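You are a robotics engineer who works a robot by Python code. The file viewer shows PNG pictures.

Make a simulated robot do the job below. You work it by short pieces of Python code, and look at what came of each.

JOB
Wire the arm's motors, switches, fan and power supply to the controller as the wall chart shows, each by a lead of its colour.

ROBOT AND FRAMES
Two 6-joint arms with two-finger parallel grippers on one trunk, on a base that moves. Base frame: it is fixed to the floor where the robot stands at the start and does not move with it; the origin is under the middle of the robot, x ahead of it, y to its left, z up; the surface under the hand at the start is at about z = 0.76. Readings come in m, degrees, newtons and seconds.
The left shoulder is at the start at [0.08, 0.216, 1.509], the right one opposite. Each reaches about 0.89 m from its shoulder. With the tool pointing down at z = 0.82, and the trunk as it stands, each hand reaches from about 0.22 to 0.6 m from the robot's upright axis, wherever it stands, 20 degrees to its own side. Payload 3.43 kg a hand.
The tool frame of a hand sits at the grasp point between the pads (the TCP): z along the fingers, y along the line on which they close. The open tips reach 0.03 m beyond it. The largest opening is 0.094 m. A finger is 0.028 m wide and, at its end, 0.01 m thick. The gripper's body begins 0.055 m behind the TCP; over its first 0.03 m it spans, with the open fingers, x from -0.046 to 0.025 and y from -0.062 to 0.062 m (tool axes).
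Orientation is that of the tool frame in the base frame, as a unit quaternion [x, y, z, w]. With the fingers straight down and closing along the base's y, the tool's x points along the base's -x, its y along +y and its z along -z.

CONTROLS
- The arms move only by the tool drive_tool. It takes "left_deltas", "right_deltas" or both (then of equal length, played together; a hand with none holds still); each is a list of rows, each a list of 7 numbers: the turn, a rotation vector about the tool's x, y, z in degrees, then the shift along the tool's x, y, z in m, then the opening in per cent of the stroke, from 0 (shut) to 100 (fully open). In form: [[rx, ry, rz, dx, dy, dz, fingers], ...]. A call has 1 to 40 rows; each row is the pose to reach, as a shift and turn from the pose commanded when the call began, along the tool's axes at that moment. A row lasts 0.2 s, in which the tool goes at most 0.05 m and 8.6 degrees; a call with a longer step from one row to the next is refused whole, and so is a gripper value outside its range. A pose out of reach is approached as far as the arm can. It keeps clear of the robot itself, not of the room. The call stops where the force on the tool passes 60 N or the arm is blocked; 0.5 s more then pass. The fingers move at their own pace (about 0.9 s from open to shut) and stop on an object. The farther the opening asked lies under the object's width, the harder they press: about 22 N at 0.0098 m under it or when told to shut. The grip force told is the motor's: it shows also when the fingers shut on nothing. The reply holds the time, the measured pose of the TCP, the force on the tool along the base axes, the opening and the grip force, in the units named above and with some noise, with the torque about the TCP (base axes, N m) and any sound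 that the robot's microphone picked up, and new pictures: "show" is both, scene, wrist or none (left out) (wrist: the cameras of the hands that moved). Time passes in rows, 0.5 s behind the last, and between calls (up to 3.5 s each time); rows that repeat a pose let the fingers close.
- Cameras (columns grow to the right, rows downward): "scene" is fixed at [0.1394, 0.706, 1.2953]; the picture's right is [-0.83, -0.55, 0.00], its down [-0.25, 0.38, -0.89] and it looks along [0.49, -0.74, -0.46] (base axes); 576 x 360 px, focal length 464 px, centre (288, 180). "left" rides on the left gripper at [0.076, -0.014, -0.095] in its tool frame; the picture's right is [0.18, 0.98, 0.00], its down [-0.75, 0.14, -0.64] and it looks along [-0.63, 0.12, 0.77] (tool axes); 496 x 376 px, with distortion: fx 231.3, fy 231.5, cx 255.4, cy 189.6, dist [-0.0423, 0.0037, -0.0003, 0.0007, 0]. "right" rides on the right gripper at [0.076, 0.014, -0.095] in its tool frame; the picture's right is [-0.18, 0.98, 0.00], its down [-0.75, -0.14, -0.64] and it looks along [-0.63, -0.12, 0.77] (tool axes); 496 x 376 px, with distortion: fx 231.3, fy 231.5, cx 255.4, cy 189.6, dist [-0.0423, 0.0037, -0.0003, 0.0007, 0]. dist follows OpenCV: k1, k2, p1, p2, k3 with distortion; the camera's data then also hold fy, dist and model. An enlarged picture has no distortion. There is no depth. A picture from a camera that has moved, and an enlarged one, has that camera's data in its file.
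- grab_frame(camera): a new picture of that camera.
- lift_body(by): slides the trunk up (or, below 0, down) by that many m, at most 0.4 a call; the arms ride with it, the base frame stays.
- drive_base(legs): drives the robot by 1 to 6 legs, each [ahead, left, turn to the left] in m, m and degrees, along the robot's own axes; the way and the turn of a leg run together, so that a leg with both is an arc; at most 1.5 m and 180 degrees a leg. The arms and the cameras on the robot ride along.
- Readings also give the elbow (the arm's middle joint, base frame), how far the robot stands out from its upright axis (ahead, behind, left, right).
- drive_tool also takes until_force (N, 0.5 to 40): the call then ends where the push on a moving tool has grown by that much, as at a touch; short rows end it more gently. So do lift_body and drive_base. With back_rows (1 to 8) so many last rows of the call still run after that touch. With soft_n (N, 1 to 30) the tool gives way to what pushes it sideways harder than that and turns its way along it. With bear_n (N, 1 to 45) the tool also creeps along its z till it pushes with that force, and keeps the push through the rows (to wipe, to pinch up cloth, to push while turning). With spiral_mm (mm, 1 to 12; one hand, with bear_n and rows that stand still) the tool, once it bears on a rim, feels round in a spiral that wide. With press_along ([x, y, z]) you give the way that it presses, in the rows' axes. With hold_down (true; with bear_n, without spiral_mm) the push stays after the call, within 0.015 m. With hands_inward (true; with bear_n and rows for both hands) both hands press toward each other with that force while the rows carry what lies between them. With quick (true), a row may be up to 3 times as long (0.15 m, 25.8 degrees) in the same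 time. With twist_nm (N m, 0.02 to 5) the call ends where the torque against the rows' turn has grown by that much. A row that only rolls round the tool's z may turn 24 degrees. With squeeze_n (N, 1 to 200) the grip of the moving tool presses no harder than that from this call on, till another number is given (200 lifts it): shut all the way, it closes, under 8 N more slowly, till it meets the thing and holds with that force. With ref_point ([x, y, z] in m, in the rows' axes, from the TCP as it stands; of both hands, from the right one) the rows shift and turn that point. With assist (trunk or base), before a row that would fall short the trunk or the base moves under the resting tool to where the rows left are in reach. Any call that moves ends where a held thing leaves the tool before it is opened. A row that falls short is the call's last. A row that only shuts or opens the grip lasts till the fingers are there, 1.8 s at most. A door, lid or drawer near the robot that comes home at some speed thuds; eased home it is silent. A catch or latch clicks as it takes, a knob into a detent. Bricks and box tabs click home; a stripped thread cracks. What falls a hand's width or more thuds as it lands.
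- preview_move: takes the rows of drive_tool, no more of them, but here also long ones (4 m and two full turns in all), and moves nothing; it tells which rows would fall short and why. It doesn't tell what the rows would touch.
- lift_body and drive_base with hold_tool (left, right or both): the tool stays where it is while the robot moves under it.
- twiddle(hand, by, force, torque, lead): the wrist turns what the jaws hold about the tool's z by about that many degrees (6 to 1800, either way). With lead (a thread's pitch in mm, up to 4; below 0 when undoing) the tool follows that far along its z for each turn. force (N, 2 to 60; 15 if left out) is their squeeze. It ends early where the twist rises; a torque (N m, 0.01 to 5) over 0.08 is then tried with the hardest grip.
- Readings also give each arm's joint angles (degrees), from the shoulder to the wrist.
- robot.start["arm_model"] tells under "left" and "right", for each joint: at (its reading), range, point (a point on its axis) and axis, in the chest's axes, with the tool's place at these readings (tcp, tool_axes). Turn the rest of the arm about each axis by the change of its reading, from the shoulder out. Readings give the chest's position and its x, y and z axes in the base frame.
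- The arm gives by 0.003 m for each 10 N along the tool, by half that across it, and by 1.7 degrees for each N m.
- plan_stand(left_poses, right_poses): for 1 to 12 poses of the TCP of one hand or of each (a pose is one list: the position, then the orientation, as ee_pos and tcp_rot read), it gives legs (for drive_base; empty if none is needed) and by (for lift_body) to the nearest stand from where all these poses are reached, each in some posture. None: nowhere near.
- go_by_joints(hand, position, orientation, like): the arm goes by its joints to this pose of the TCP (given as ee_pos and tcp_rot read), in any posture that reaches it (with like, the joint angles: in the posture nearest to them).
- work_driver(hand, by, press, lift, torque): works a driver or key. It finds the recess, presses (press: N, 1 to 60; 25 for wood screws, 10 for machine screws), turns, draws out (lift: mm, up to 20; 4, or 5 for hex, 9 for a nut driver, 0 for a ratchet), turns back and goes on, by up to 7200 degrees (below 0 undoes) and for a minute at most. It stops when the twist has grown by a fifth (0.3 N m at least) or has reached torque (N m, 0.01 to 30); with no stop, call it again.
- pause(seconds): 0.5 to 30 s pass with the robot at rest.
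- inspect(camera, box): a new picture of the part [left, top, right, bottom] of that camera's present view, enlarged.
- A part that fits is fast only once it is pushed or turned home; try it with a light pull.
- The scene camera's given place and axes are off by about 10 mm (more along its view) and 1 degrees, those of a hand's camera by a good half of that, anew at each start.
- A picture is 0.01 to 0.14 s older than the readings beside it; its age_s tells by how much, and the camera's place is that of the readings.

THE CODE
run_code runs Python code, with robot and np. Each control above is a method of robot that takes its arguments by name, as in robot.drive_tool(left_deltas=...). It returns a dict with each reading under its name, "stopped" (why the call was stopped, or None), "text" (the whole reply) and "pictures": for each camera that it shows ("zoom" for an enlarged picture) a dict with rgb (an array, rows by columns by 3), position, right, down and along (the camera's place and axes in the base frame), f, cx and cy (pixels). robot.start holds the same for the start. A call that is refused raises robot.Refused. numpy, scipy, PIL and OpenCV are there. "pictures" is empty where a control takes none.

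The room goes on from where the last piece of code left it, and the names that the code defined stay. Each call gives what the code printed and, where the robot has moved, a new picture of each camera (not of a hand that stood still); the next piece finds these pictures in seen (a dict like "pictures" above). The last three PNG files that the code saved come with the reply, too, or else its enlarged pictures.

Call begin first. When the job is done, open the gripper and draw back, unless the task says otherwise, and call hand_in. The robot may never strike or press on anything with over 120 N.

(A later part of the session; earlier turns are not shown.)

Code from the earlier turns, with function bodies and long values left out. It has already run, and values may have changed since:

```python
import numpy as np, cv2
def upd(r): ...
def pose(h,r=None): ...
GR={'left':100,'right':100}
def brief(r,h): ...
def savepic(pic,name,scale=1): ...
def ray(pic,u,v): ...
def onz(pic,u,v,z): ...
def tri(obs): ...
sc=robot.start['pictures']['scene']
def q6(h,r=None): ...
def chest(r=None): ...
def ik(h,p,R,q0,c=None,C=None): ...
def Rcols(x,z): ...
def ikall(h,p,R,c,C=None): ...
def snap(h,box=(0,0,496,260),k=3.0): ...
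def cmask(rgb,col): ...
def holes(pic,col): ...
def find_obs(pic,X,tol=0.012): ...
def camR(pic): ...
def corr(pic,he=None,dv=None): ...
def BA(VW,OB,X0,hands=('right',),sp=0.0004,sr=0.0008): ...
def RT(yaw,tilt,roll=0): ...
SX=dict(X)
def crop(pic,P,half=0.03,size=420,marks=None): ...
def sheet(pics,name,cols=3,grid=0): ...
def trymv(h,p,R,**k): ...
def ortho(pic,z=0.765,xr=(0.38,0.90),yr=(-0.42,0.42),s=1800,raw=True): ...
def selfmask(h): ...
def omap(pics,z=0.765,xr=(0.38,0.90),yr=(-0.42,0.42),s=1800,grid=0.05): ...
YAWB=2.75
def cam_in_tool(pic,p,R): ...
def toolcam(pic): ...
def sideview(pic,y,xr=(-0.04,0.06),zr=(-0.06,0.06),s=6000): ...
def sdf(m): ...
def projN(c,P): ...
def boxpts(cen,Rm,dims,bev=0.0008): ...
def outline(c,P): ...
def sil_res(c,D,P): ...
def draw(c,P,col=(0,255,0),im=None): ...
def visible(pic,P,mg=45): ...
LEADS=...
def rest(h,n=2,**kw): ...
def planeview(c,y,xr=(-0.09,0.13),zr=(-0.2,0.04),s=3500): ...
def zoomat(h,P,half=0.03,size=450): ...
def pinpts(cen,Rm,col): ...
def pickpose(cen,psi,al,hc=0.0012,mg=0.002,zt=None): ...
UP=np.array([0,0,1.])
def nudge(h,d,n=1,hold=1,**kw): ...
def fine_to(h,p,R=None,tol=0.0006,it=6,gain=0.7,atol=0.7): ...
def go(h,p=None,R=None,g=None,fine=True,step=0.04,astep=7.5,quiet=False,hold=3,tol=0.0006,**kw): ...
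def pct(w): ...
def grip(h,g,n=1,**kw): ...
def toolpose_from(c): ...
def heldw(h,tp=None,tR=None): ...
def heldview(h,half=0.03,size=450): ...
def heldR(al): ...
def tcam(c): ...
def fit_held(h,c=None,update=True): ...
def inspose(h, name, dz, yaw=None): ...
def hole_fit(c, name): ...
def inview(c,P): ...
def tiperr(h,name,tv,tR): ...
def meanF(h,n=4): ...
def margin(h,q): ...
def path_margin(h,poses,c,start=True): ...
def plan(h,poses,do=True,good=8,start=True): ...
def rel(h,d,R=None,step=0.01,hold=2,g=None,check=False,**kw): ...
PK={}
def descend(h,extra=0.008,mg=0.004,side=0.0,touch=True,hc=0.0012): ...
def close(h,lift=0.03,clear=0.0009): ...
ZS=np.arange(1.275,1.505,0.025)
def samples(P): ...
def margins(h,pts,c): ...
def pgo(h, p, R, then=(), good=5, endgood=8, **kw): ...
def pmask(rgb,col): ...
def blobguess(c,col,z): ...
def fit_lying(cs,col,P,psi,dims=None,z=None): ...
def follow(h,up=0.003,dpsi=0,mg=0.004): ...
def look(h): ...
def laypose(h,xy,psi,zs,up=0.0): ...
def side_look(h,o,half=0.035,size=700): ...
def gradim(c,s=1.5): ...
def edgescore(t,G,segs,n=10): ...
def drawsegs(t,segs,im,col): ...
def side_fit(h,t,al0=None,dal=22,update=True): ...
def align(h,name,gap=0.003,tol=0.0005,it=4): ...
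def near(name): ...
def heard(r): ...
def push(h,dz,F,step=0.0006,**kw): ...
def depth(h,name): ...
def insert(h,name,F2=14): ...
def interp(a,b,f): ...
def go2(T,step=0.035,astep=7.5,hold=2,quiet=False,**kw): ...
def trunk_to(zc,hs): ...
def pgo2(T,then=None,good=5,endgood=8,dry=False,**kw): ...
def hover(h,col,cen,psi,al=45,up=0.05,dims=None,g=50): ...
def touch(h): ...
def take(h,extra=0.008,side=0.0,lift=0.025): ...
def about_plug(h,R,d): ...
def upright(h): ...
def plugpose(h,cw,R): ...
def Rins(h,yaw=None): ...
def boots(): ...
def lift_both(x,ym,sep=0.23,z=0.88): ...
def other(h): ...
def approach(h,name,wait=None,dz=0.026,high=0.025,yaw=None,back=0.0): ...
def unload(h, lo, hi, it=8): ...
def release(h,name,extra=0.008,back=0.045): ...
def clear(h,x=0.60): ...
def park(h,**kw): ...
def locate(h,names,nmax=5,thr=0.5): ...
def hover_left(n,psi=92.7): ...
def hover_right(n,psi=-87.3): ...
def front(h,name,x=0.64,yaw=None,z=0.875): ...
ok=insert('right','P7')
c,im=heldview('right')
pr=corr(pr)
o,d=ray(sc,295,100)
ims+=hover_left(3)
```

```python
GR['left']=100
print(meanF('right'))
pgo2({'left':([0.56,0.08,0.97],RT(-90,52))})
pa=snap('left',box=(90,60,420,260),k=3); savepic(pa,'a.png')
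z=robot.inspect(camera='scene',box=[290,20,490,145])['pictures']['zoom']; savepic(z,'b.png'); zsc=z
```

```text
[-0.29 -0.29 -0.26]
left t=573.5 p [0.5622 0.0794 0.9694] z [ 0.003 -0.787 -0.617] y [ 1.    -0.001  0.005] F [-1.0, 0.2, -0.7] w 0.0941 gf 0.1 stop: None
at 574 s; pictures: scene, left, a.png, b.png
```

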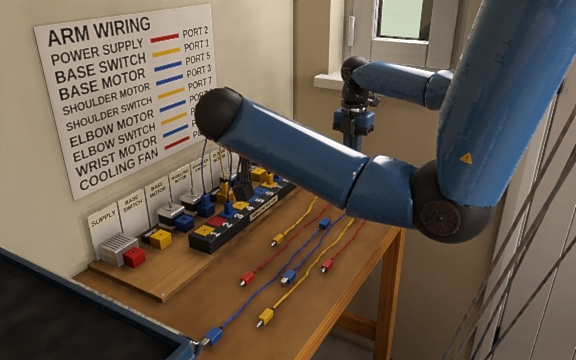

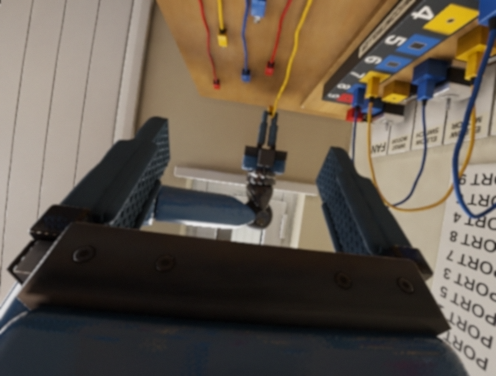

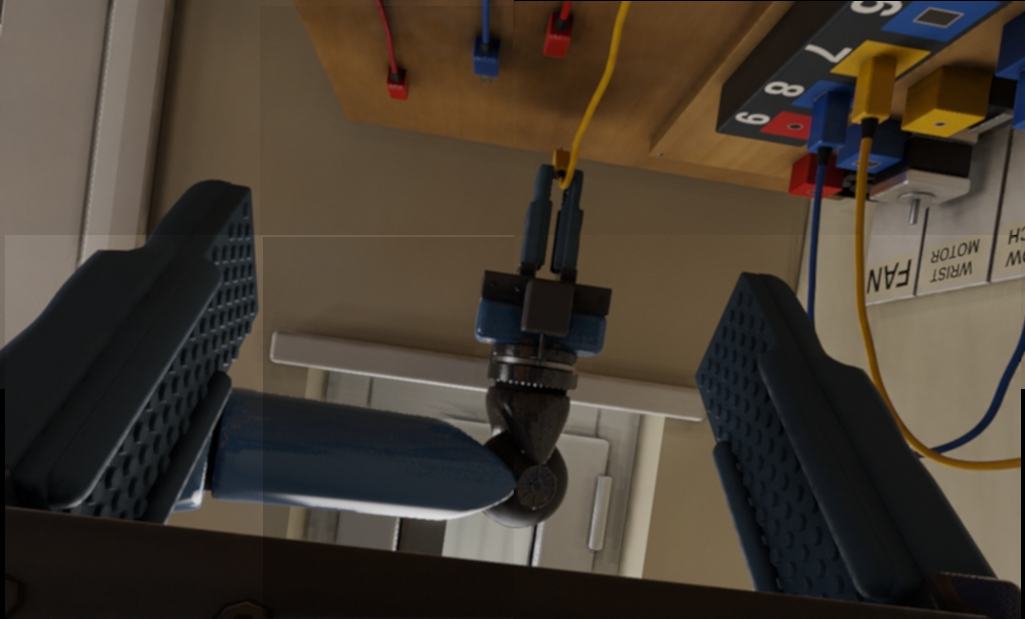

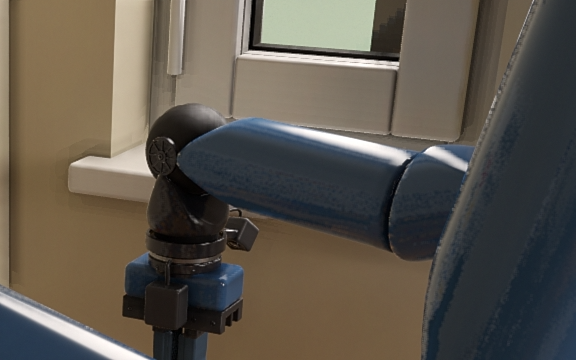

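```python
ca=corr(pa)
# calibrate the scene camera on the sockets and table corners seen at the start
print('sill near end low',tri([(ca,275,333),(sc,462,107)]))
print('sill near end top',tri([(ca,273,360),(sc,463,98)]))
print('wall corner',tri([(ca,800,270),(pr,88,200)]))
for y in(-0.40,-0.45,-0.5,-0.55):
    out=[]
    for c_,u,v in[(ca,275,333),(ca,700,420),(zsc,70,193),(zsc,70,165),(pr,58,250),(pr,58,229)]:
        o,d=ray(c_,u,v); out.append(np.round(o+d*(y-o[1])/d[1],3)[[0,2]].tolist())
    print(y,out)
print('table corner',onz(ca,350,120,0.76))
```

```text
sill near end low (array([ 0.39763908, -0.45789273,  0.94153168]), [0.0142, 0.0142])
sill near end top (array([ 0.39906439, -0.45403186,  0.96577087]), [0.015, 0.015])
wall corner (array([ 0.9132143 , -0.48935436,  0.84843307]), [0.0362, 0.0362])
-0.4 [[0.419, 0.955], [0.794, 0.979], [0.782, 0.932], [0.783, 0.96], [0.771, 0.985], [0.77, 0.956]]
-0.45 [[0.408, 0.954], [0.814, 0.98], [0.811, 0.916], [0.812, 0.944], [0.814, 0.983], [0.813, 0.95]]
-0.5 [[0.396, 0.952], [0.834, 0.98], [0.84, 0.899], [0.841, 0.929], [0.857, 0.981], [0.856, 0.944]]
-0.55 [[0.385, 0.951], [0.854, 0.981], [0.869, 0.883], [0.87, 0.914], [0.9, 0.98], [0.899, 0.938]]
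table corner [ 0.45128079 -0.43333235  0.76      ]
at 574 s; pictures: none, as the robot has not moved
```

```python
def stand_margin(items,bx,by):
    out=[]
    for grp in items:
        best=-99
        for z in ZS[::1]:
            m=99
            for h,p,R,q0 in grp:
                q,e=ik(h,p,R,q0,np.array([bx,by,z]),np.eye(3)); m=min(m,margin(h,q) if e<1 else -e)
                if m<best: break
            if m>best: best,bz=m,z
        out.append((round(float(best)),round(float(bz),3)))
    return out
QP=[-30,25,55,-40,-100,-65]; QI=[-20,20,70,-15,-55,25]
def pk(n,e): 
    h='left' if e==1 else 'right'; p,R=pickpose(np.r_[LEADS[n][e],0.766],92.7 if e==1 else -87.3,45,mg=0.004); return [(h,p+0.05*UP,R,QP),(h,p-0.008*UP,R,QP)]
def up_(n): x,y=LEADS[n][2]; return [('right',np.array([x,y+0.017,0.836]),RT(92.7,0),[0,15,70,0,-90,-90])]
def ins(h,name,yaw=YAWB):
    R=RT(yaw,45); c=heldR(45)@[0.0215,0,-0.0255]; p=SX[name]+0.013*UP-R.apply(c); return [(h,p+0.05*UP,R,QI),(h,p-0.008*UP,R,QI)]
items=[pk(3,1)+up_(3),ins('right','D7',50)+ins('left','P4'),ins('left','P6'),ins('left','P9'),pk(6,1)+up_(6),pk(4,1)+up_(4),ins('right','D9')]
for bx,by in[(0.1,0),(0.1,-0.06),(0.13,-0.06),(0.1,-0.1)]: print(bx,by,stand_margin(items,bx,by))
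```

```text
0.1 0 [(-1, 1.325), (26, 1.275), (34, 1.275), (19, 1.275), (8, 1.425), (11, 1.4), (34, 1.275)]
0.1 -0.06 [(4, 1.35), (27, 1.275), (39, 1.275), (27, 1.275), (12, 1.45), (14, 1.4), (35, 1.275)]
0.13 -0.06 [(5, 1.375), (32, 1.275), (40, 1.3), (31, 1.275), (12, 1.45), (16, 1.425), (39, 1.275)]
0.1 -0.1 [(7, 1.375), (27, 1.275), (40, 1.275), (32, 1.275), (16, 1.45), (17, 1.4), (35, 1.275)]
at 574 s; pictures: none, as the robot has not moved
```

```python
r=upd(robot.drive_base(legs=[[0,-0.08,0]],hold_tool='both')); print(r['stopped'],r['robot x, y, heading'],r['stands out'],heard(r)); brief(r,'right'); brief(r,'left')
GR['left']=50
ims=hover_left(3); print(q6('left')); sheet(ims,'s.png',cols=5)
```

```text
None [0.1012, -0.0792, 0.0] [0.574, 0.377, 0.379, 0.377] []
right t=575.9 p [ 0.626  -0.3243  0.836 ] z [ 0.003  0.    -1.   ] y [-1.    -0.031 -0.003] F [0.3, 0.8, -0.9] w 0.011 gf 21.5 stop: None
left t=575.9 p [0.5613 0.0824 0.97  ] z [ 0.008 -0.785 -0.62 ] y [1.    0.007 0.005] F [-0.5, -0.6, -1.4] w 0.0941 gf 0.0 stop: None
trunk 1.4505 None
trunk 1.3746 None
left t=584.2 p [0.6086 0.0191 0.8413] z [-0.035  0.709 -0.705] y [ 0.999  0.046 -0.004] F [-0.8, 0.4, -0.5] w 0.0468 gf 0.0 stop: None
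plug at [0.6099 0.0425 0.766 ] psi 93.4 res 0.34
  plug in tool u,y,v [ 22.1  -2.1 -76.4] hand psi 92.8
[ -31.2   27.4   53.9  -37.8 -106.5  -59. ]
at 584 s; pictures: scene, left, s.png
```

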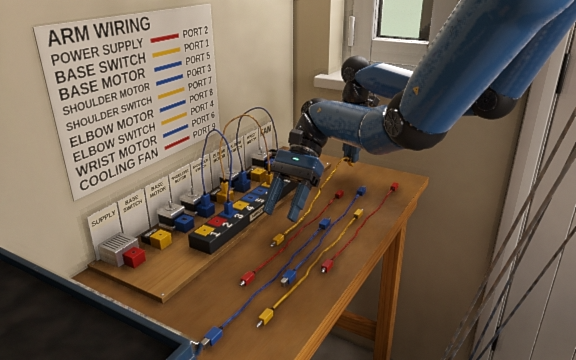

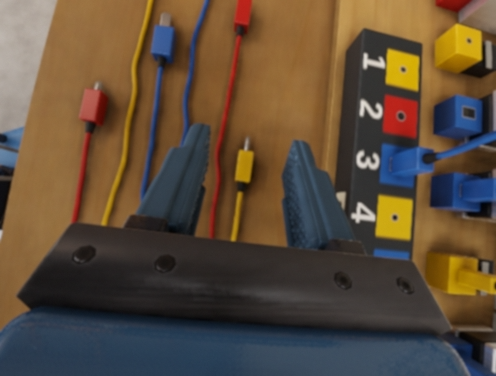

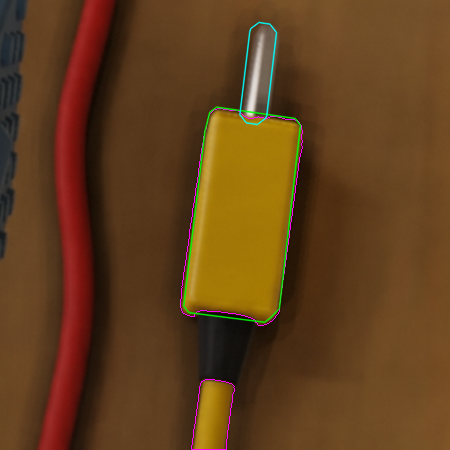

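```python
ims=take('left',extra=0.007,side=0.001)
lift_both(0.61,-0.12,sep=0.23)
ims+=[fit_held('left'),fit_held('right')]; sheet(ims,'t.png',cols=5)
```

```text
plug at [0.6098 0.0424 0.766 ] psi 94.2 res 0.28
  plug in tool u,y,v [ 22.4   0.8 -42.7]
plug at [0.609  0.0421 0.766 ] psi 93.5 res 0.24
  plug in tool u,y,v [ 22.2   1.4 -31.6]
touch True [0.6118 0.0198 0.7903] [0.7, 0.8, -0.1] []
plug at [0.6087 0.0413 0.766 ] psi 93.6 res 0.19
al 44.8 u,y,v [ 21.9   1.3 -25.7] v by touch -25.1 by readings -25.7
width 0.0111 21.9 [-0.39, 0.13, -0.2]
left t=594.3 p [0.6103 0.0201 0.8176] z [-0.047  0.707 -0.706] y [0.997 0.073 0.006] F [0.2, 0.5, -0.5] w 0.0111 gf 22.1 stop: None
held shift u,y mm 0.3 0.0 cost 6.3 u,y,v [ 22.2  -0.6 -25.4]
boots 0.27570741603861854
left t=599.6 p [ 0.5865 -0.0072  0.902 ] z [ 0.701  0.031 -0.713] y [-0.045  0.999 -0.001] F [-0.3, 0.0, -0.6] w 0.0111 gf 22.5 stop: None
right t=599.6 p [ 0.5833 -0.2351  0.9019] z [ 0.705  0.038 -0.708] y [-0.056  0.998 -0.001] F [-0.9, 0.3, -0.6] w 0.011 gf 22.4 stop: None
boots 0.22914271573996767
held shift u,y mm -0.2 -0.3 cost 2.4 u,y,v [ 22.   -0.9 -25.4]
held shift u,y mm -0.3 -0.2 cost 0.6 u,y,v [ 21.3   0.7 -25.4]
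at 600 s; pictures: scene, right, left
```

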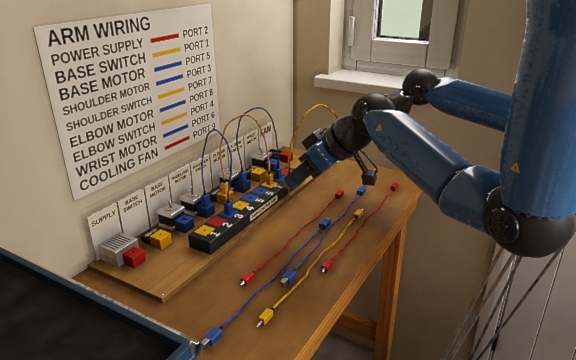

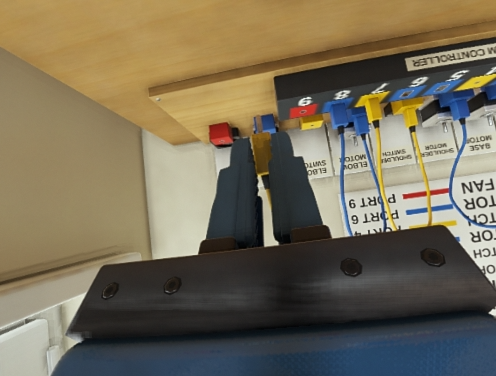

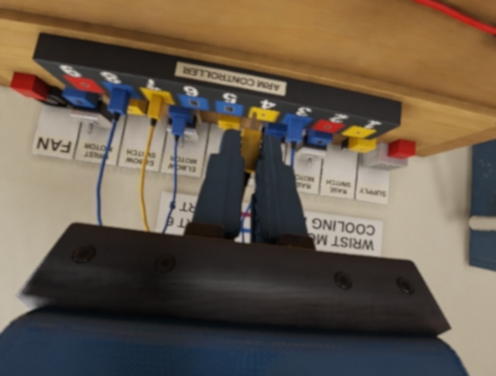

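```python
r=pgo2({'right':plugpose('right',[0.742,-0.233,0.875],Rins('right',50)),'left':plugpose('left',[0.65,-0.02,0.88],Rins('left'))},step=0.02,until_force=6); print(boots())
ims=approach('right','D7',wait=[0.675,-0.005,0.875],yaw=50,high=0.012); sheet(ims,'s.png',cols=7)
```

```text
right t=606.0 p [ 0.7252 -0.2541  0.8974] z [ 0.459  0.539 -0.706] y [-0.761  0.649  0.001] F [-0.9, -0.5, -0.4] w 0.011 gf 22.4 stop: None
left t=606.0 p [ 0.6238 -0.022   0.901 ] z [ 0.705  0.033 -0.708] y [-0.043  0.999  0.004] F [0.0, 0.0, -0.4] w 0.011 gf 21.6 stop: None
0.2344777660010656
right t=610.8 p [ 0.7883 -0.1746  0.8679] z [ 0.456  0.543 -0.705] y [-0.766  0.643 -0.   ] F [-0.1, 0.2, 0.3] w 0.011 gf 22.1 stop: None
left t=610.8 p [ 0.6512 -0.0056  0.8968] z [ 0.705  0.04  -0.708] y [-0.053  0.999  0.004] F [-0.7, 1.6, -0.4] w 0.011 gf 22.1 stop: None
boots 0.20469140774885322
held shift u,y mm 0.2 -0.2 cost 1.3 u,y,v [ 21.5   0.5 -25.4]
loc D7 D8 P4 vis-ee [ 0.1  1.1 -1.5] res 1.3 | tip-hole mm [ 0.4  1.1 11.4] lean deg [-0. -0.] yaw err 47.2
[-0.13 -0.39 -0.5 ] [ -0.8  28.3  55.1  39.6 -57.3 -63.4]
at 613 s; pictures: scene, right, left, s.png
```

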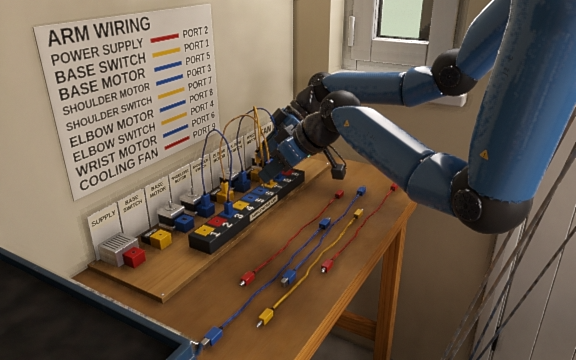

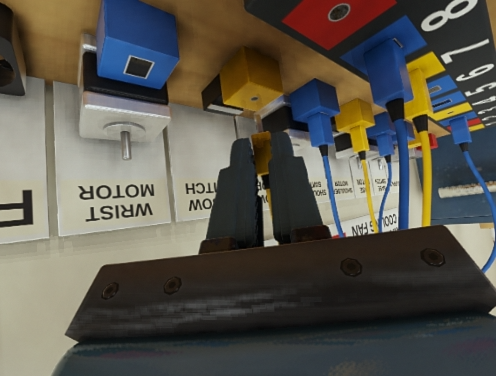

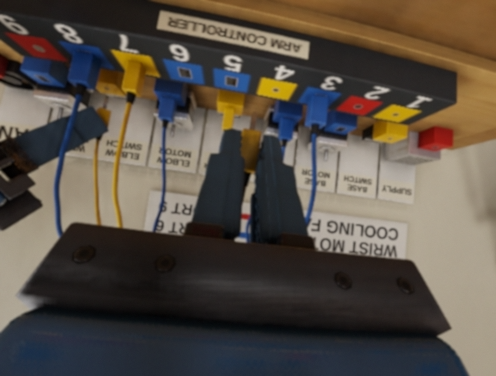

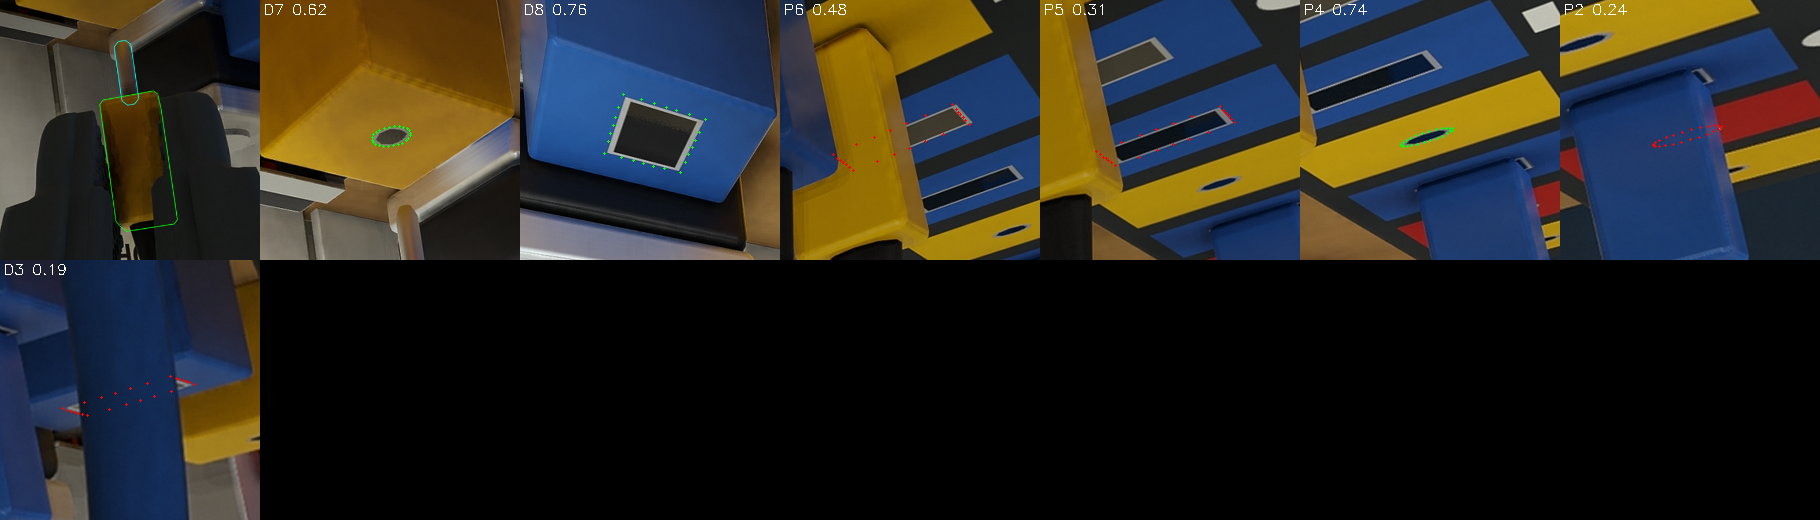

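```python
ok=insert('right','D7'); c,im=heldview('right'); sheet([im],'s.png')
if ok: release('right','D7')
```

```text
loc D7 D8 P4 vis-ee [ 0.1  1.1 -1.6] res 1.3 | tip-hole mm [ 0.3  1.1 11.2] lean deg [-0.1 -0. ] yaw err 47.2
loc D7 P9 D8 P6 vis-ee [-0.8  0.4 -0.9] res 1.1 | tip-hole mm [ 0.6 -1.2  4. ] lean deg [-0.1 -0. ] yaw err 47.3
loc D7 P9 D8 P4 vis-ee [ 0.1  1.1 -1.9] res 1.3 | tip-hole mm [-0.4  0.3  2.9] lean deg [-0.1  0. ] yaw err 47.2
push moved [  1.1  -0.6 -12.5] F [2.3, -1.3, 1.4] w 0.011 | force stop [] []
loc P9 D8 P4 vis-ee [-1.1  1.2  0.3] res 1.1 | tip-hole mm [-0.2 -0.3 -7.4] lean deg [ 0.1 -0.1] yaw err 47.0
push moved [-0.2 -0.3 -6.2] F [-2.6, -2.3, 14.3] w 0.011 | None ['heard: snap'] []
loc P9 D8 P4 vis-ee [-0.9  1.4 -0.1] res 1.2 | tip-hole mm [  0.3   0.1 -13.6] lean deg [0.7 0.7] yaw err 47.1
snap True depth 13.6 of 13.5 F [-2.19 -2.26 13.21]
  F [ 1.26  0.33 -1.99] z 0.8306 steps 3
loc P9 D8 P4 vis-ee [-0.8  1.3 -0.2] res 1.2 | tip-hole mm [  0.2   0.1 -13.6] lean deg [0.1 0.2] yaw err 47.2
  F [-0.02 -0.06  1.14] z 0.8306 steps 1
[]
right t=636.8 p [ 0.7703 -0.2016  0.8702] z [ 0.458  0.546 -0.702] y [-0.766  0.643 -0.   ] F [0.4, 0.1, -0.2] w 0.0198 gf 0.1 stop: None
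at 637 s; pictures: scene, right, s.png
```

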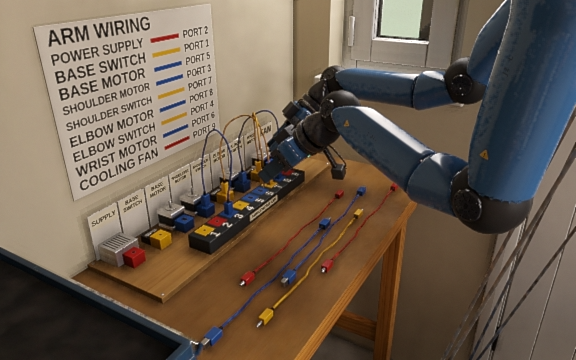

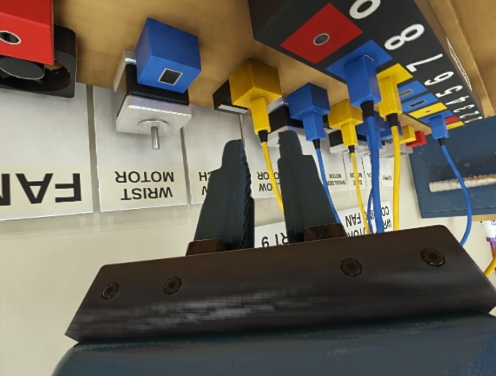

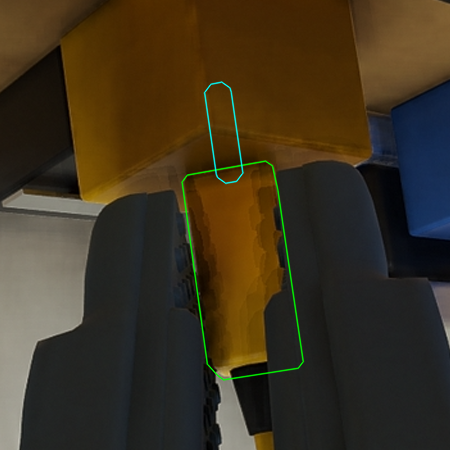

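```python
def park(h,**kw):
    s=1 if h=='left' else -1; c=chest()[0]
    return go2({h:([c[0]+0.44,np.clip(c[1]+0.29*s,-0.32,0.30),c[2]-0.35],RT(0,42))},hold=0,quiet=True,**kw)
r=pgo2({'right':([0.715,-0.255,0.885],pose('right')[1])},step=0.02,until_force=5,hold=0,quiet=True); assert not r['stopped']
r=pgo2({'right':([0.62,-0.29,0.91],RT(10,42))},step=0.02,until_force=5,hold=0,quiet=True); assert not r['stopped']
park('right')
front('left','P4',x=0.675)
ims=approach('left','P4',high=0.015); sheet(ims,'s.png',cols=7)
```

```text
left t=650.5 p [0.702  0.0168 0.8776] z [ 0.7    0.03  -0.714] y [-0.043  0.999 -0.   ] F [-0.5, 0.2, 0.4] w 0.011 gf 22.2 stop: None
held shift u,y mm 0.1 0.3 cost 1.8 u,y,v [ 22.1  -0.6 -25.4]
loc P4 P5 P2 P6 vis-ee [ 0.2 -1.4 -1. ] res 1.2 | tip-hole mm [ 0.5 -1.2 11.8] lean deg [-0.2 -0.5] yaw err 0.2
[ 0.03 -0.26  0.03] [-18.7   6.5  88.2 -18.5 -53.5  27.3]
at 653 s; pictures: scene, right, left, s.png
```

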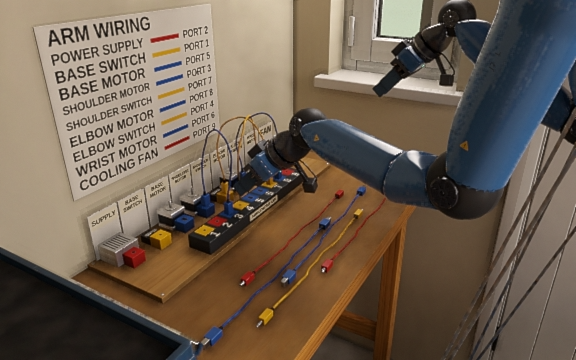

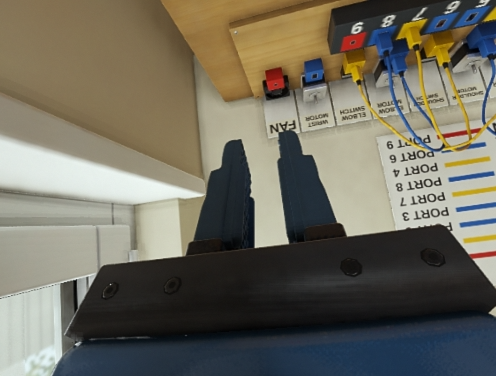

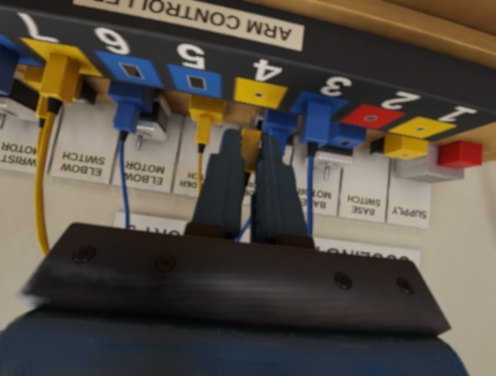

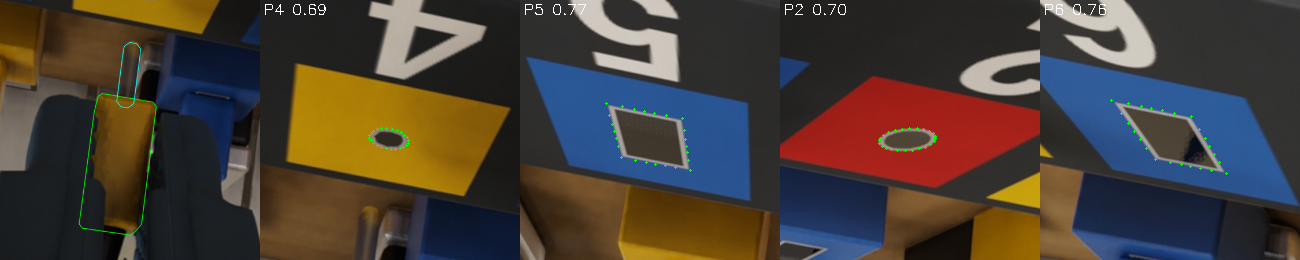

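```python
ok=insert('left','P4'); c,im=heldview('left'); sheet([im],'t.png')
if ok:
    release('left','P4'); clear('left'); park('left')
    GR['right']=100; pgo2({'right':([0.61,-0.08,0.97],RT(0,40))},quiet=True)
    pv=snap('right',k=2); savepic(pv,'a.png')
```

```text
loc P4 P5 P2 P6 vis-ee [ 0.2 -1.5 -1. ] res 1.2 | tip-hole mm [ 0.7 -1.3 11.9] lean deg [-0.2 -0.5] yaw err 0.2
loc P4 P5 P2 P6 vis-ee [-0.1 -0.2 -0.6] res 0.5 | tip-hole mm [-0.5 -0.   2.8] lean deg [-0.1 -0.5] yaw err 0.3
loc P4 P5 P2 P6 vis-ee [-0.1 -0.2 -0.6] res 0.5 | tip-hole mm [-0.4 -0.1  2.9] lean deg [-0.1 -0.5] yaw err 0.3
push moved [  0.    0.2 -11.1] F [0.6, 0.3, 2.4] w 0.011 | force stop [] []
loc P5 P2 P6 D3 vis-ee [ 0.2 -0.1 -0.7] res 0.8 | tip-hole mm [ 0.6  0.2 -7.8] lean deg [ 0.7 -0.6] yaw err 0.2
push moved [-0.5 -0.8 -6.1] F [0.1, -0.3, 12.5] w 0.011 | None ['heard: snap'] []
loc P5 P2 P6 vis-ee [ 0.4  0.6 -0.6] res 0.9 | tip-hole mm [  0.5   0.2 -13.7] lean deg [ 0.9 -0.4] yaw err 0.1
snap True depth 13.7 of 13.5 F [-0.63  0.32 12.88]
  F [ 0.19 -0.6  -1.46] z 0.8386 steps 3
loc P5 P2 P6 D3 vis-ee [-0.3  0.2 -1.5] res 1.4 | tip-hole mm [  0.4   0.2 -13.8] lean deg [-0.1 -0.4] yaw err 0.2
  F [1.07 1.88 2.46] z 0.8385 steps 2
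[]
left t=678.5 p [0.6688 0.0149 0.8747] z [ 0.708  0.034 -0.705] y [-0.052  0.999 -0.004] F [0.4, 0.3, -1.4] w 0.0198 gf 0.1 stop: None
at 686 s; pictures: scene, right, left, t.png, a.png
```

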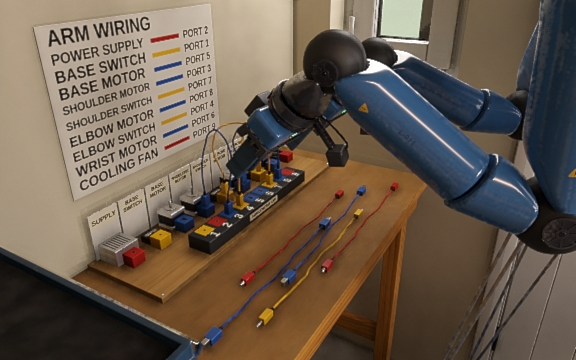

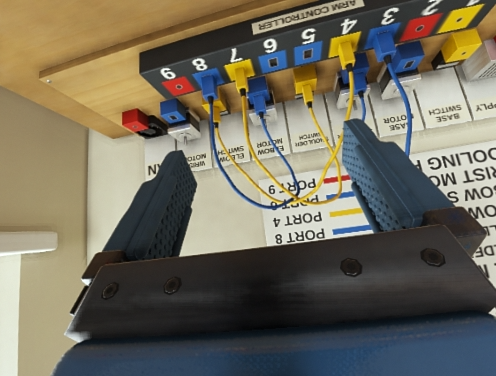

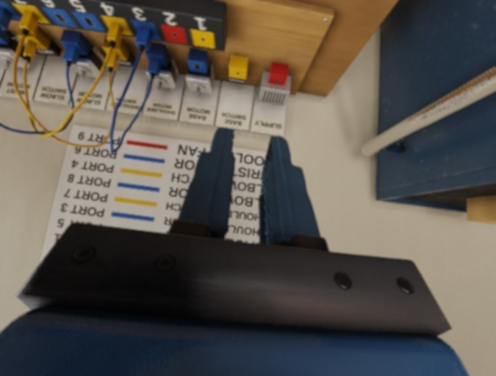

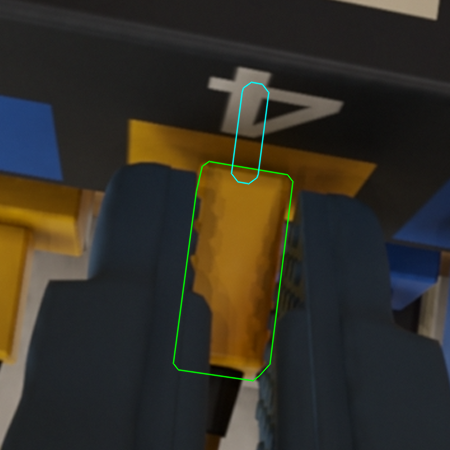

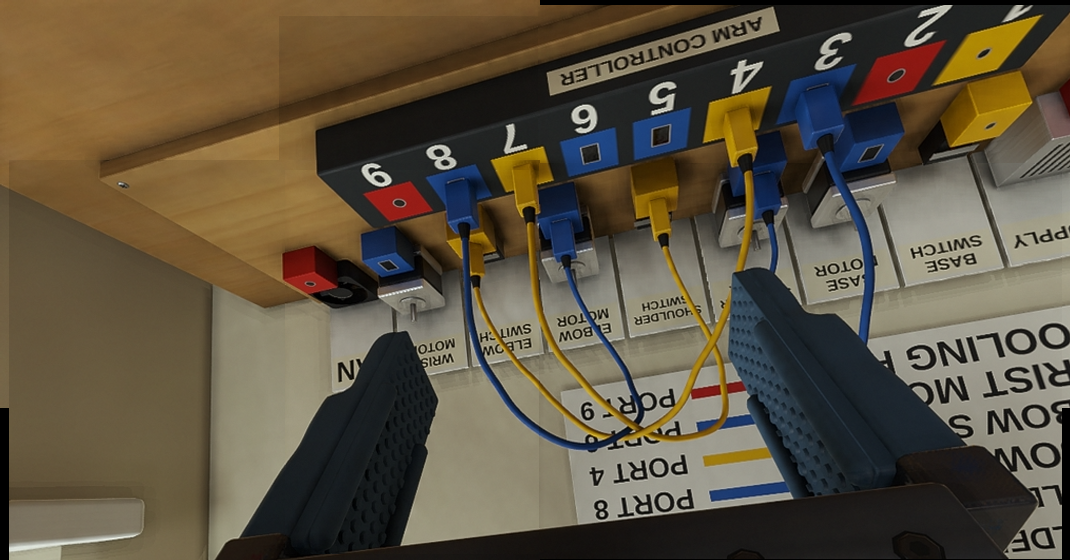

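```python
GR['right']=50
ims=hover_right(6); ims+=take('right'); upright('right')
GR['left']=50
ims+=hover_left(6); print(q6('left')); sheet(ims,'s.png',cols=5)
```

```text
trunk 1.4478 None
trunk 1.4303 None
right t=693.7 p [ 0.5585 -0.2264  0.8427] z [ 0.037 -0.707 -0.706] y [-0.999 -0.048 -0.005] F [-0.7, 0.6, 0.2] w 0.0467 gf 0.2 stop: None
plug at [ 0.5576 -0.2487  0.7662] psi -84.6 res 0.08
  plug in tool u,y,v [ 21.9  -1.9 -76.3] hand psi -87.0
plug at [ 0.5578 -0.2489  0.7662] psi -84.4 res 0.11
  plug in tool u,y,v [ 22.1   0.2 -41.8]
plug at [ 0.5572 -0.2482  0.7662] psi -84.4 res 0.10
  plug in tool u,y,v [ 22.    0.4 -31.4]
touch True [ 0.5555 -0.2266  0.7911] [-0.2, -1.0, 1.8] []
plug at [ 0.5581 -0.2498  0.7662] psi -84.4 res 0.17
al 45.0 u,y,v [ 22.8   0.6 -25.1] v by touch -24.9 by readings -25.1
width 0.015 21.9 [0.2, 0.17, -0.1]
right t=703.6 p [ 0.5552 -0.2256  0.8164] z [ 0.072 -0.703 -0.708] y [-0.995 -0.1   -0.001] F [0.1, -0.5, -1.1] w 0.015 gf 22.0 stop: None
held shift u,y mm -1.5 -0.3 cost 1.9 u,y,v [ 21.3   0.4 -25. ]
right t=705.3 p [ 0.5591 -0.2324  0.8337] z [-0.006 -0.    -1.   ] y [-0.995 -0.103  0.006] F [-0.1, 0.4, -0.1] w 0.015 gf 21.9 stop: None
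left t=710.0 p [0.5229 0.11   0.8435] z [-0.033  0.71  -0.704] y [0.999 0.047 0.001] F [-0.3, 0.1, -0.4] w 0.0471 gf 0.1 stop: None
plug at [0.5206 0.1347 0.7662] psi 95.3 res 0.05
  plug in tool u,y,v [ 23.3   0.8 -76.9] hand psi 92.8
[ -26.1    7.3   73.6  -39.6 -103.   -62.5]
at 710 s; pictures: scene, right, left
```

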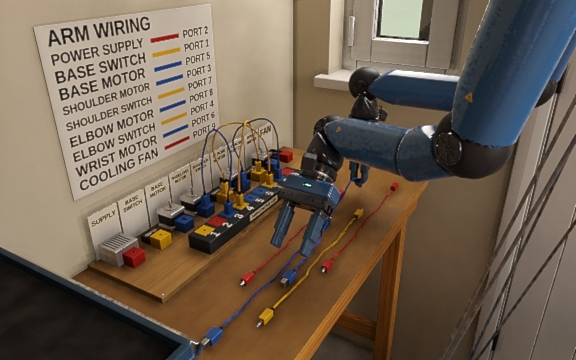

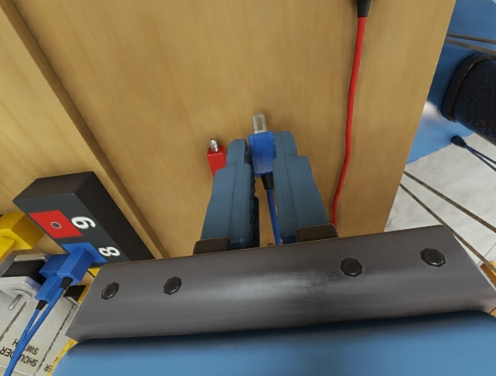

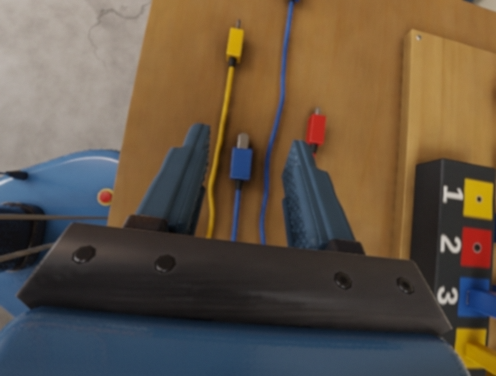

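```python
K=PK['left']; c=zoomat('left',K['cen'],0.04,600)
im=ortho(c,0.762,xr=(K['cen'][0]-0.035,K['cen'][0]+0.035),yr=(K['cen'][1]-0.04,K['cen'][1]+0.03),s=8000,raw=False)[0]
for d in range(-30,31,5): cv2.line(im,(0,280-d*8),(15,280-d*8),(255,255,255),1); cv2.putText(im,str(d),(18,284-d*8),0,0.4,(255,255,255),1)
sheet([c,im],'s.png')
```

```text
at 710 s; pictures: s.png
```

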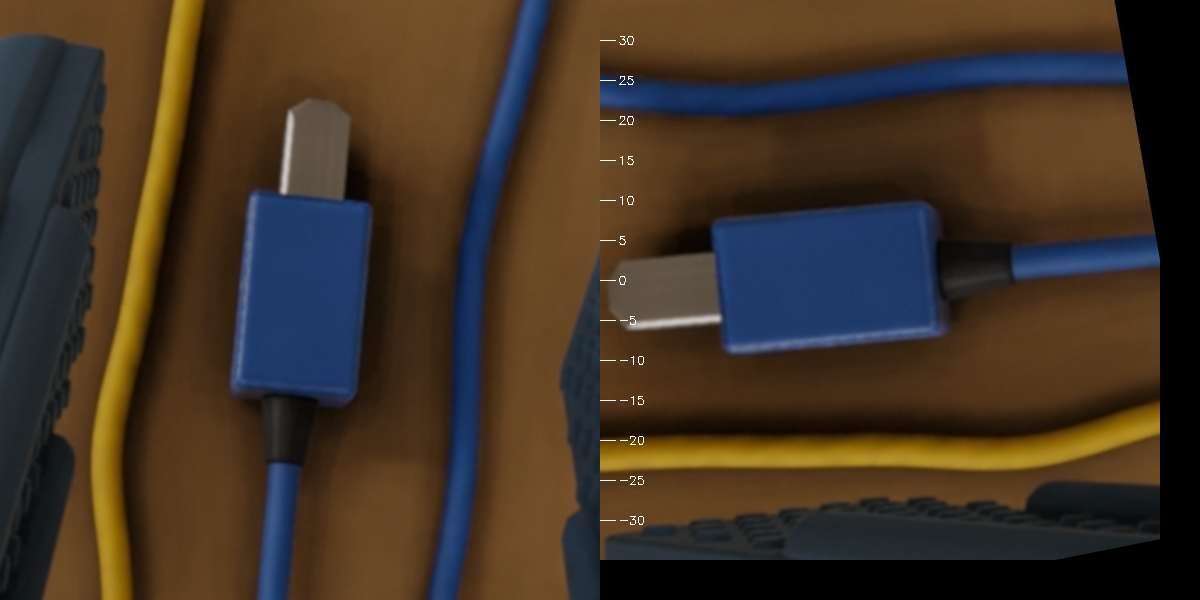

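```python
ims=take('left',extra=0.005,side=0.0008)
lift_both(0.61,-0.125,sep=0.21)
ims+=[fit_held('left'),fit_held('right')]; sheet(ims[1:],'t.png',cols=4)
ims=approach('right','D8',wait=[0.655,-0.055,0.88],high=0.015); sheet(ims,'s.png',cols=7)
```

```text
plug at [0.5222 0.1358 0.7662] psi 96.1 res 0.17
  plug in tool u,y,v [ 22.9   0.4 -44.5]
plug at [0.5222 0.135  0.7662] psi 96.1 res 0.13
  plug in tool u,y,v [ 21.9   1.  -30.9]
touch True [0.5242 0.1114 0.7913] [0.5, 0.1, 0.9] []
plug at [0.5214 0.1359 0.7662] psi 96.1 res 0.13
al 44.9 u,y,v [ 21.5  -0.1 -25.5] v by touch -24.8 by readings -25.5
width 0.0152 22.0 [-0.15, 0.16, -0.13]
left t=719.6 p [0.5232 0.1124 0.8166] z [-0.077  0.704 -0.706] y [0.994 0.11  0.001] F [0.5, -0.5, 0.6] w 0.0152 gf 22.2 stop: None
held shift u,y mm -0.2 0.4 cost 3.5 u,y,v [ 21.3  -0.2 -25.2]
boots 0.27724225429047866
left t=724.9 p [ 0.5859 -0.0219  0.9012] z [ 0.704  0.024 -0.709] y [-0.039  0.999 -0.005] F [-1.1, -0.3, -0.4] w 0.0152 gf 21.4 stop: None
right t=724.9 p [ 0.5859 -0.2312  0.9   ] z [ 0.709  0.032 -0.705] y [-0.049  0.999 -0.003] F [-0.4, 0.2, 0.1] w 0.015 gf 22.2 stop: None
boots 0.20967302232618487
held shift u,y mm -0.1 -0.3 cost 1.1 u,y,v [ 21.2  -0.5 -25.2]
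held shift u,y mm -0.1 0.2 cost 8.7 u,y,v [ 21.2   0.6 -25. ]
right t=733.8 p [ 0.7823 -0.2275  0.8726] z [ 0.704  0.037 -0.709] y [-0.049  0.999  0.004] F [-0.4, -0.1, -0.2] w 0.015 gf 22.4 stop: None
left t=733.8 p [ 0.6289 -0.0563  0.9025] z [ 0.704  0.037 -0.709] y [-0.052  0.999  0.   ] F [0.5, 0.6, -0.8] w 0.0152 gf 21.8 stop: None
boots 0.23799837122287604
held shift u,y mm 0.1 -0.1 cost 0.2 u,y,v [ 21.3   0.5 -25. ]
loc D8 D9 vis-ee [ 0.1  1.7 -0.7] res 0.8 | tip-hole mm [ 1.2  1.1 11.1] lean deg [-0.2  0.3] yaw err -0.1
[-0.23  0.06 -0.12] [ -7.3  20.6  57.4  -5.7 -33.4   8.1]
at 736 s; pictures: scene, right, left, t.png, s.png
```

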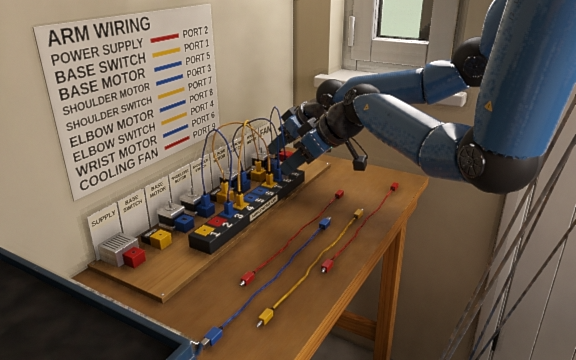

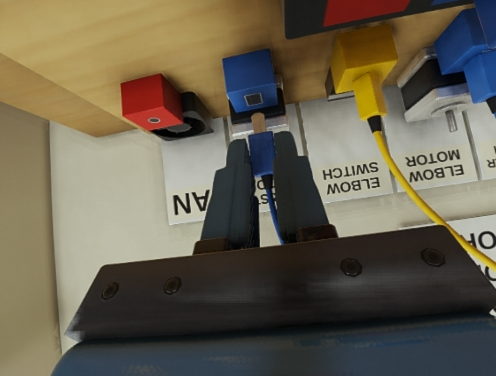

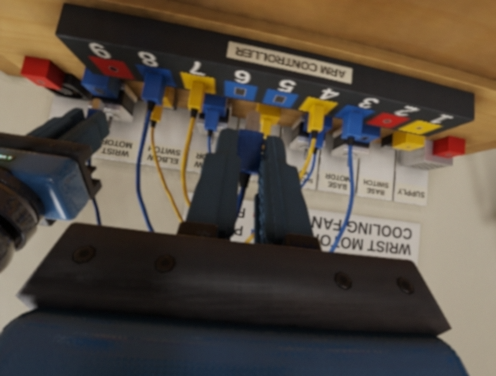

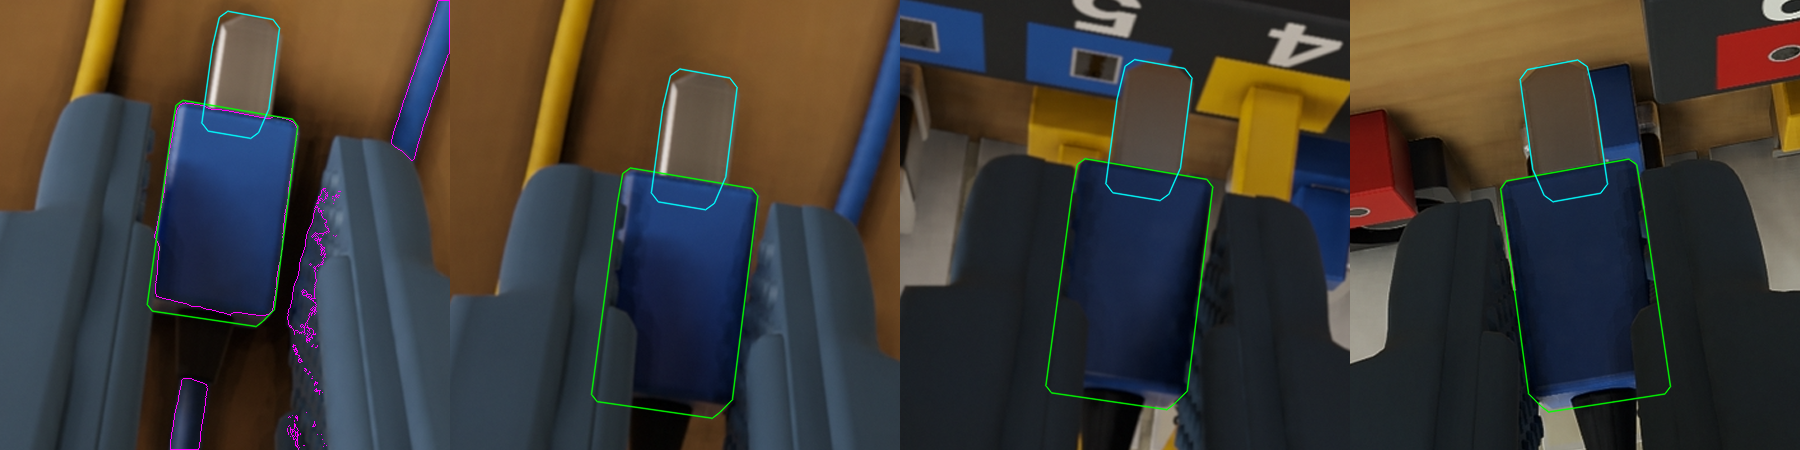

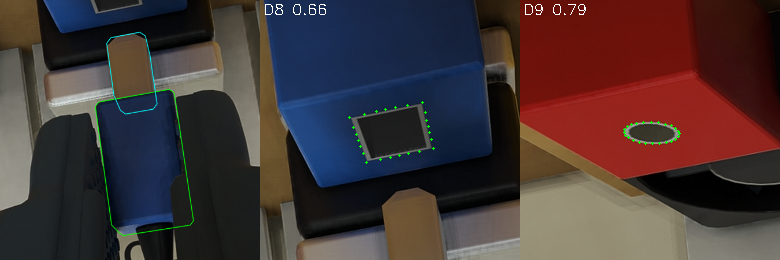

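```python
ok=insert('right','D8'); c,im=heldview('right'); sheet([im],'t.png')
if ok:
    release('right','D8'); 
    r=pgo2({'right':([0.62,-0.27,0.90],pose('right')[1])},step=0.02,until_force=5,hold=0,quiet=True); assert not r['stopped']
    park('right'); front('left','P6',x=0.665)
    ims=approach('left','P6',high=0.015); sheet(ims,'s.png',cols=7)
```

```text
loc D8 D9 vis-ee [ 0.1  1.7 -0.8] res 0.9 | tip-hole mm [ 1.2  1.1 11.1] lean deg [-0.2  0.3] yaw err -0.1
loc D9 vis-ee [ 0.3 -0.1 -0.1] res 0.4 | tip-hole mm [-0.4 -0.2  3.1] lean deg [-0.  -0.2] yaw err -0.0
push moved [-0.2 -1.  -6.1] F [0.9, -0.9, 0.6] w 0.015 | force stop [] []
loc P9 D9 vis-ee [ 0.6  1.1 -1.1] res 1.1 | tip-hole mm [-0.3 -0.1 -3.9] lean deg [ 0.  -0.2] yaw err -0.1
push moved [ 0.6  0.3 -8.6] F [-1.7, -2.1, 3.1] w 0.015 | force stop ['heard: snap'] []
loc P9 D9 vis-ee [ 0.1  0.8 -1.9] res 1.2 | tip-hole mm [  0.   -0.1 -13.2] lean deg [ 0.1 -0.1] yaw err -0.4
snap True depth 13.2 of 13.0 F [-0.48 -1.81  3.43]
  F [ 0.02  0.01 -1.38] z 0.8323 steps 1
loc P9 D9 vis-ee [-0.1  0.7 -1.7] res 1.1 | tip-hole mm [ -0.3  -0.1 -13. ] lean deg [-0.3  0.1] yaw err -0.2
  F [ 2.04 -0.73  0.11] z 0.8322 steps 1
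[]
right t=756.1 p [ 0.7519 -0.231   0.871 ] z [ 0.709  0.03  -0.705] y [-0.043  0.999 -0.001] F [0.1, -0.3, -0.5] w 0.0238 gf 0.1 stop: None
left t=768.1 p [ 0.7043 -0.0596  0.8776] z [ 0.705  0.031 -0.708] y [-0.045  0.999 -0.001] F [0.1, -0.1, -1.1] w 0.0152 gf 21.7 stop: None
held shift u,y mm 0.1 0.1 cost 0.5 u,y,v [ 21.3  -0.4 -25.2]
loc P6 P5 P9 vis-ee [-0.5  0.1  0.1] res 0.7 | tip-hole mm [-0.9 -1.8 12.4] lean deg [ 0.  -0.2] yaw err -0.3
[-0.06 -0.09 -0.41] [-28.7  13.6  68.8 -30.5 -46.2  45.5]
at 770 s; pictures: scene, right, left, t.png, s.png
```

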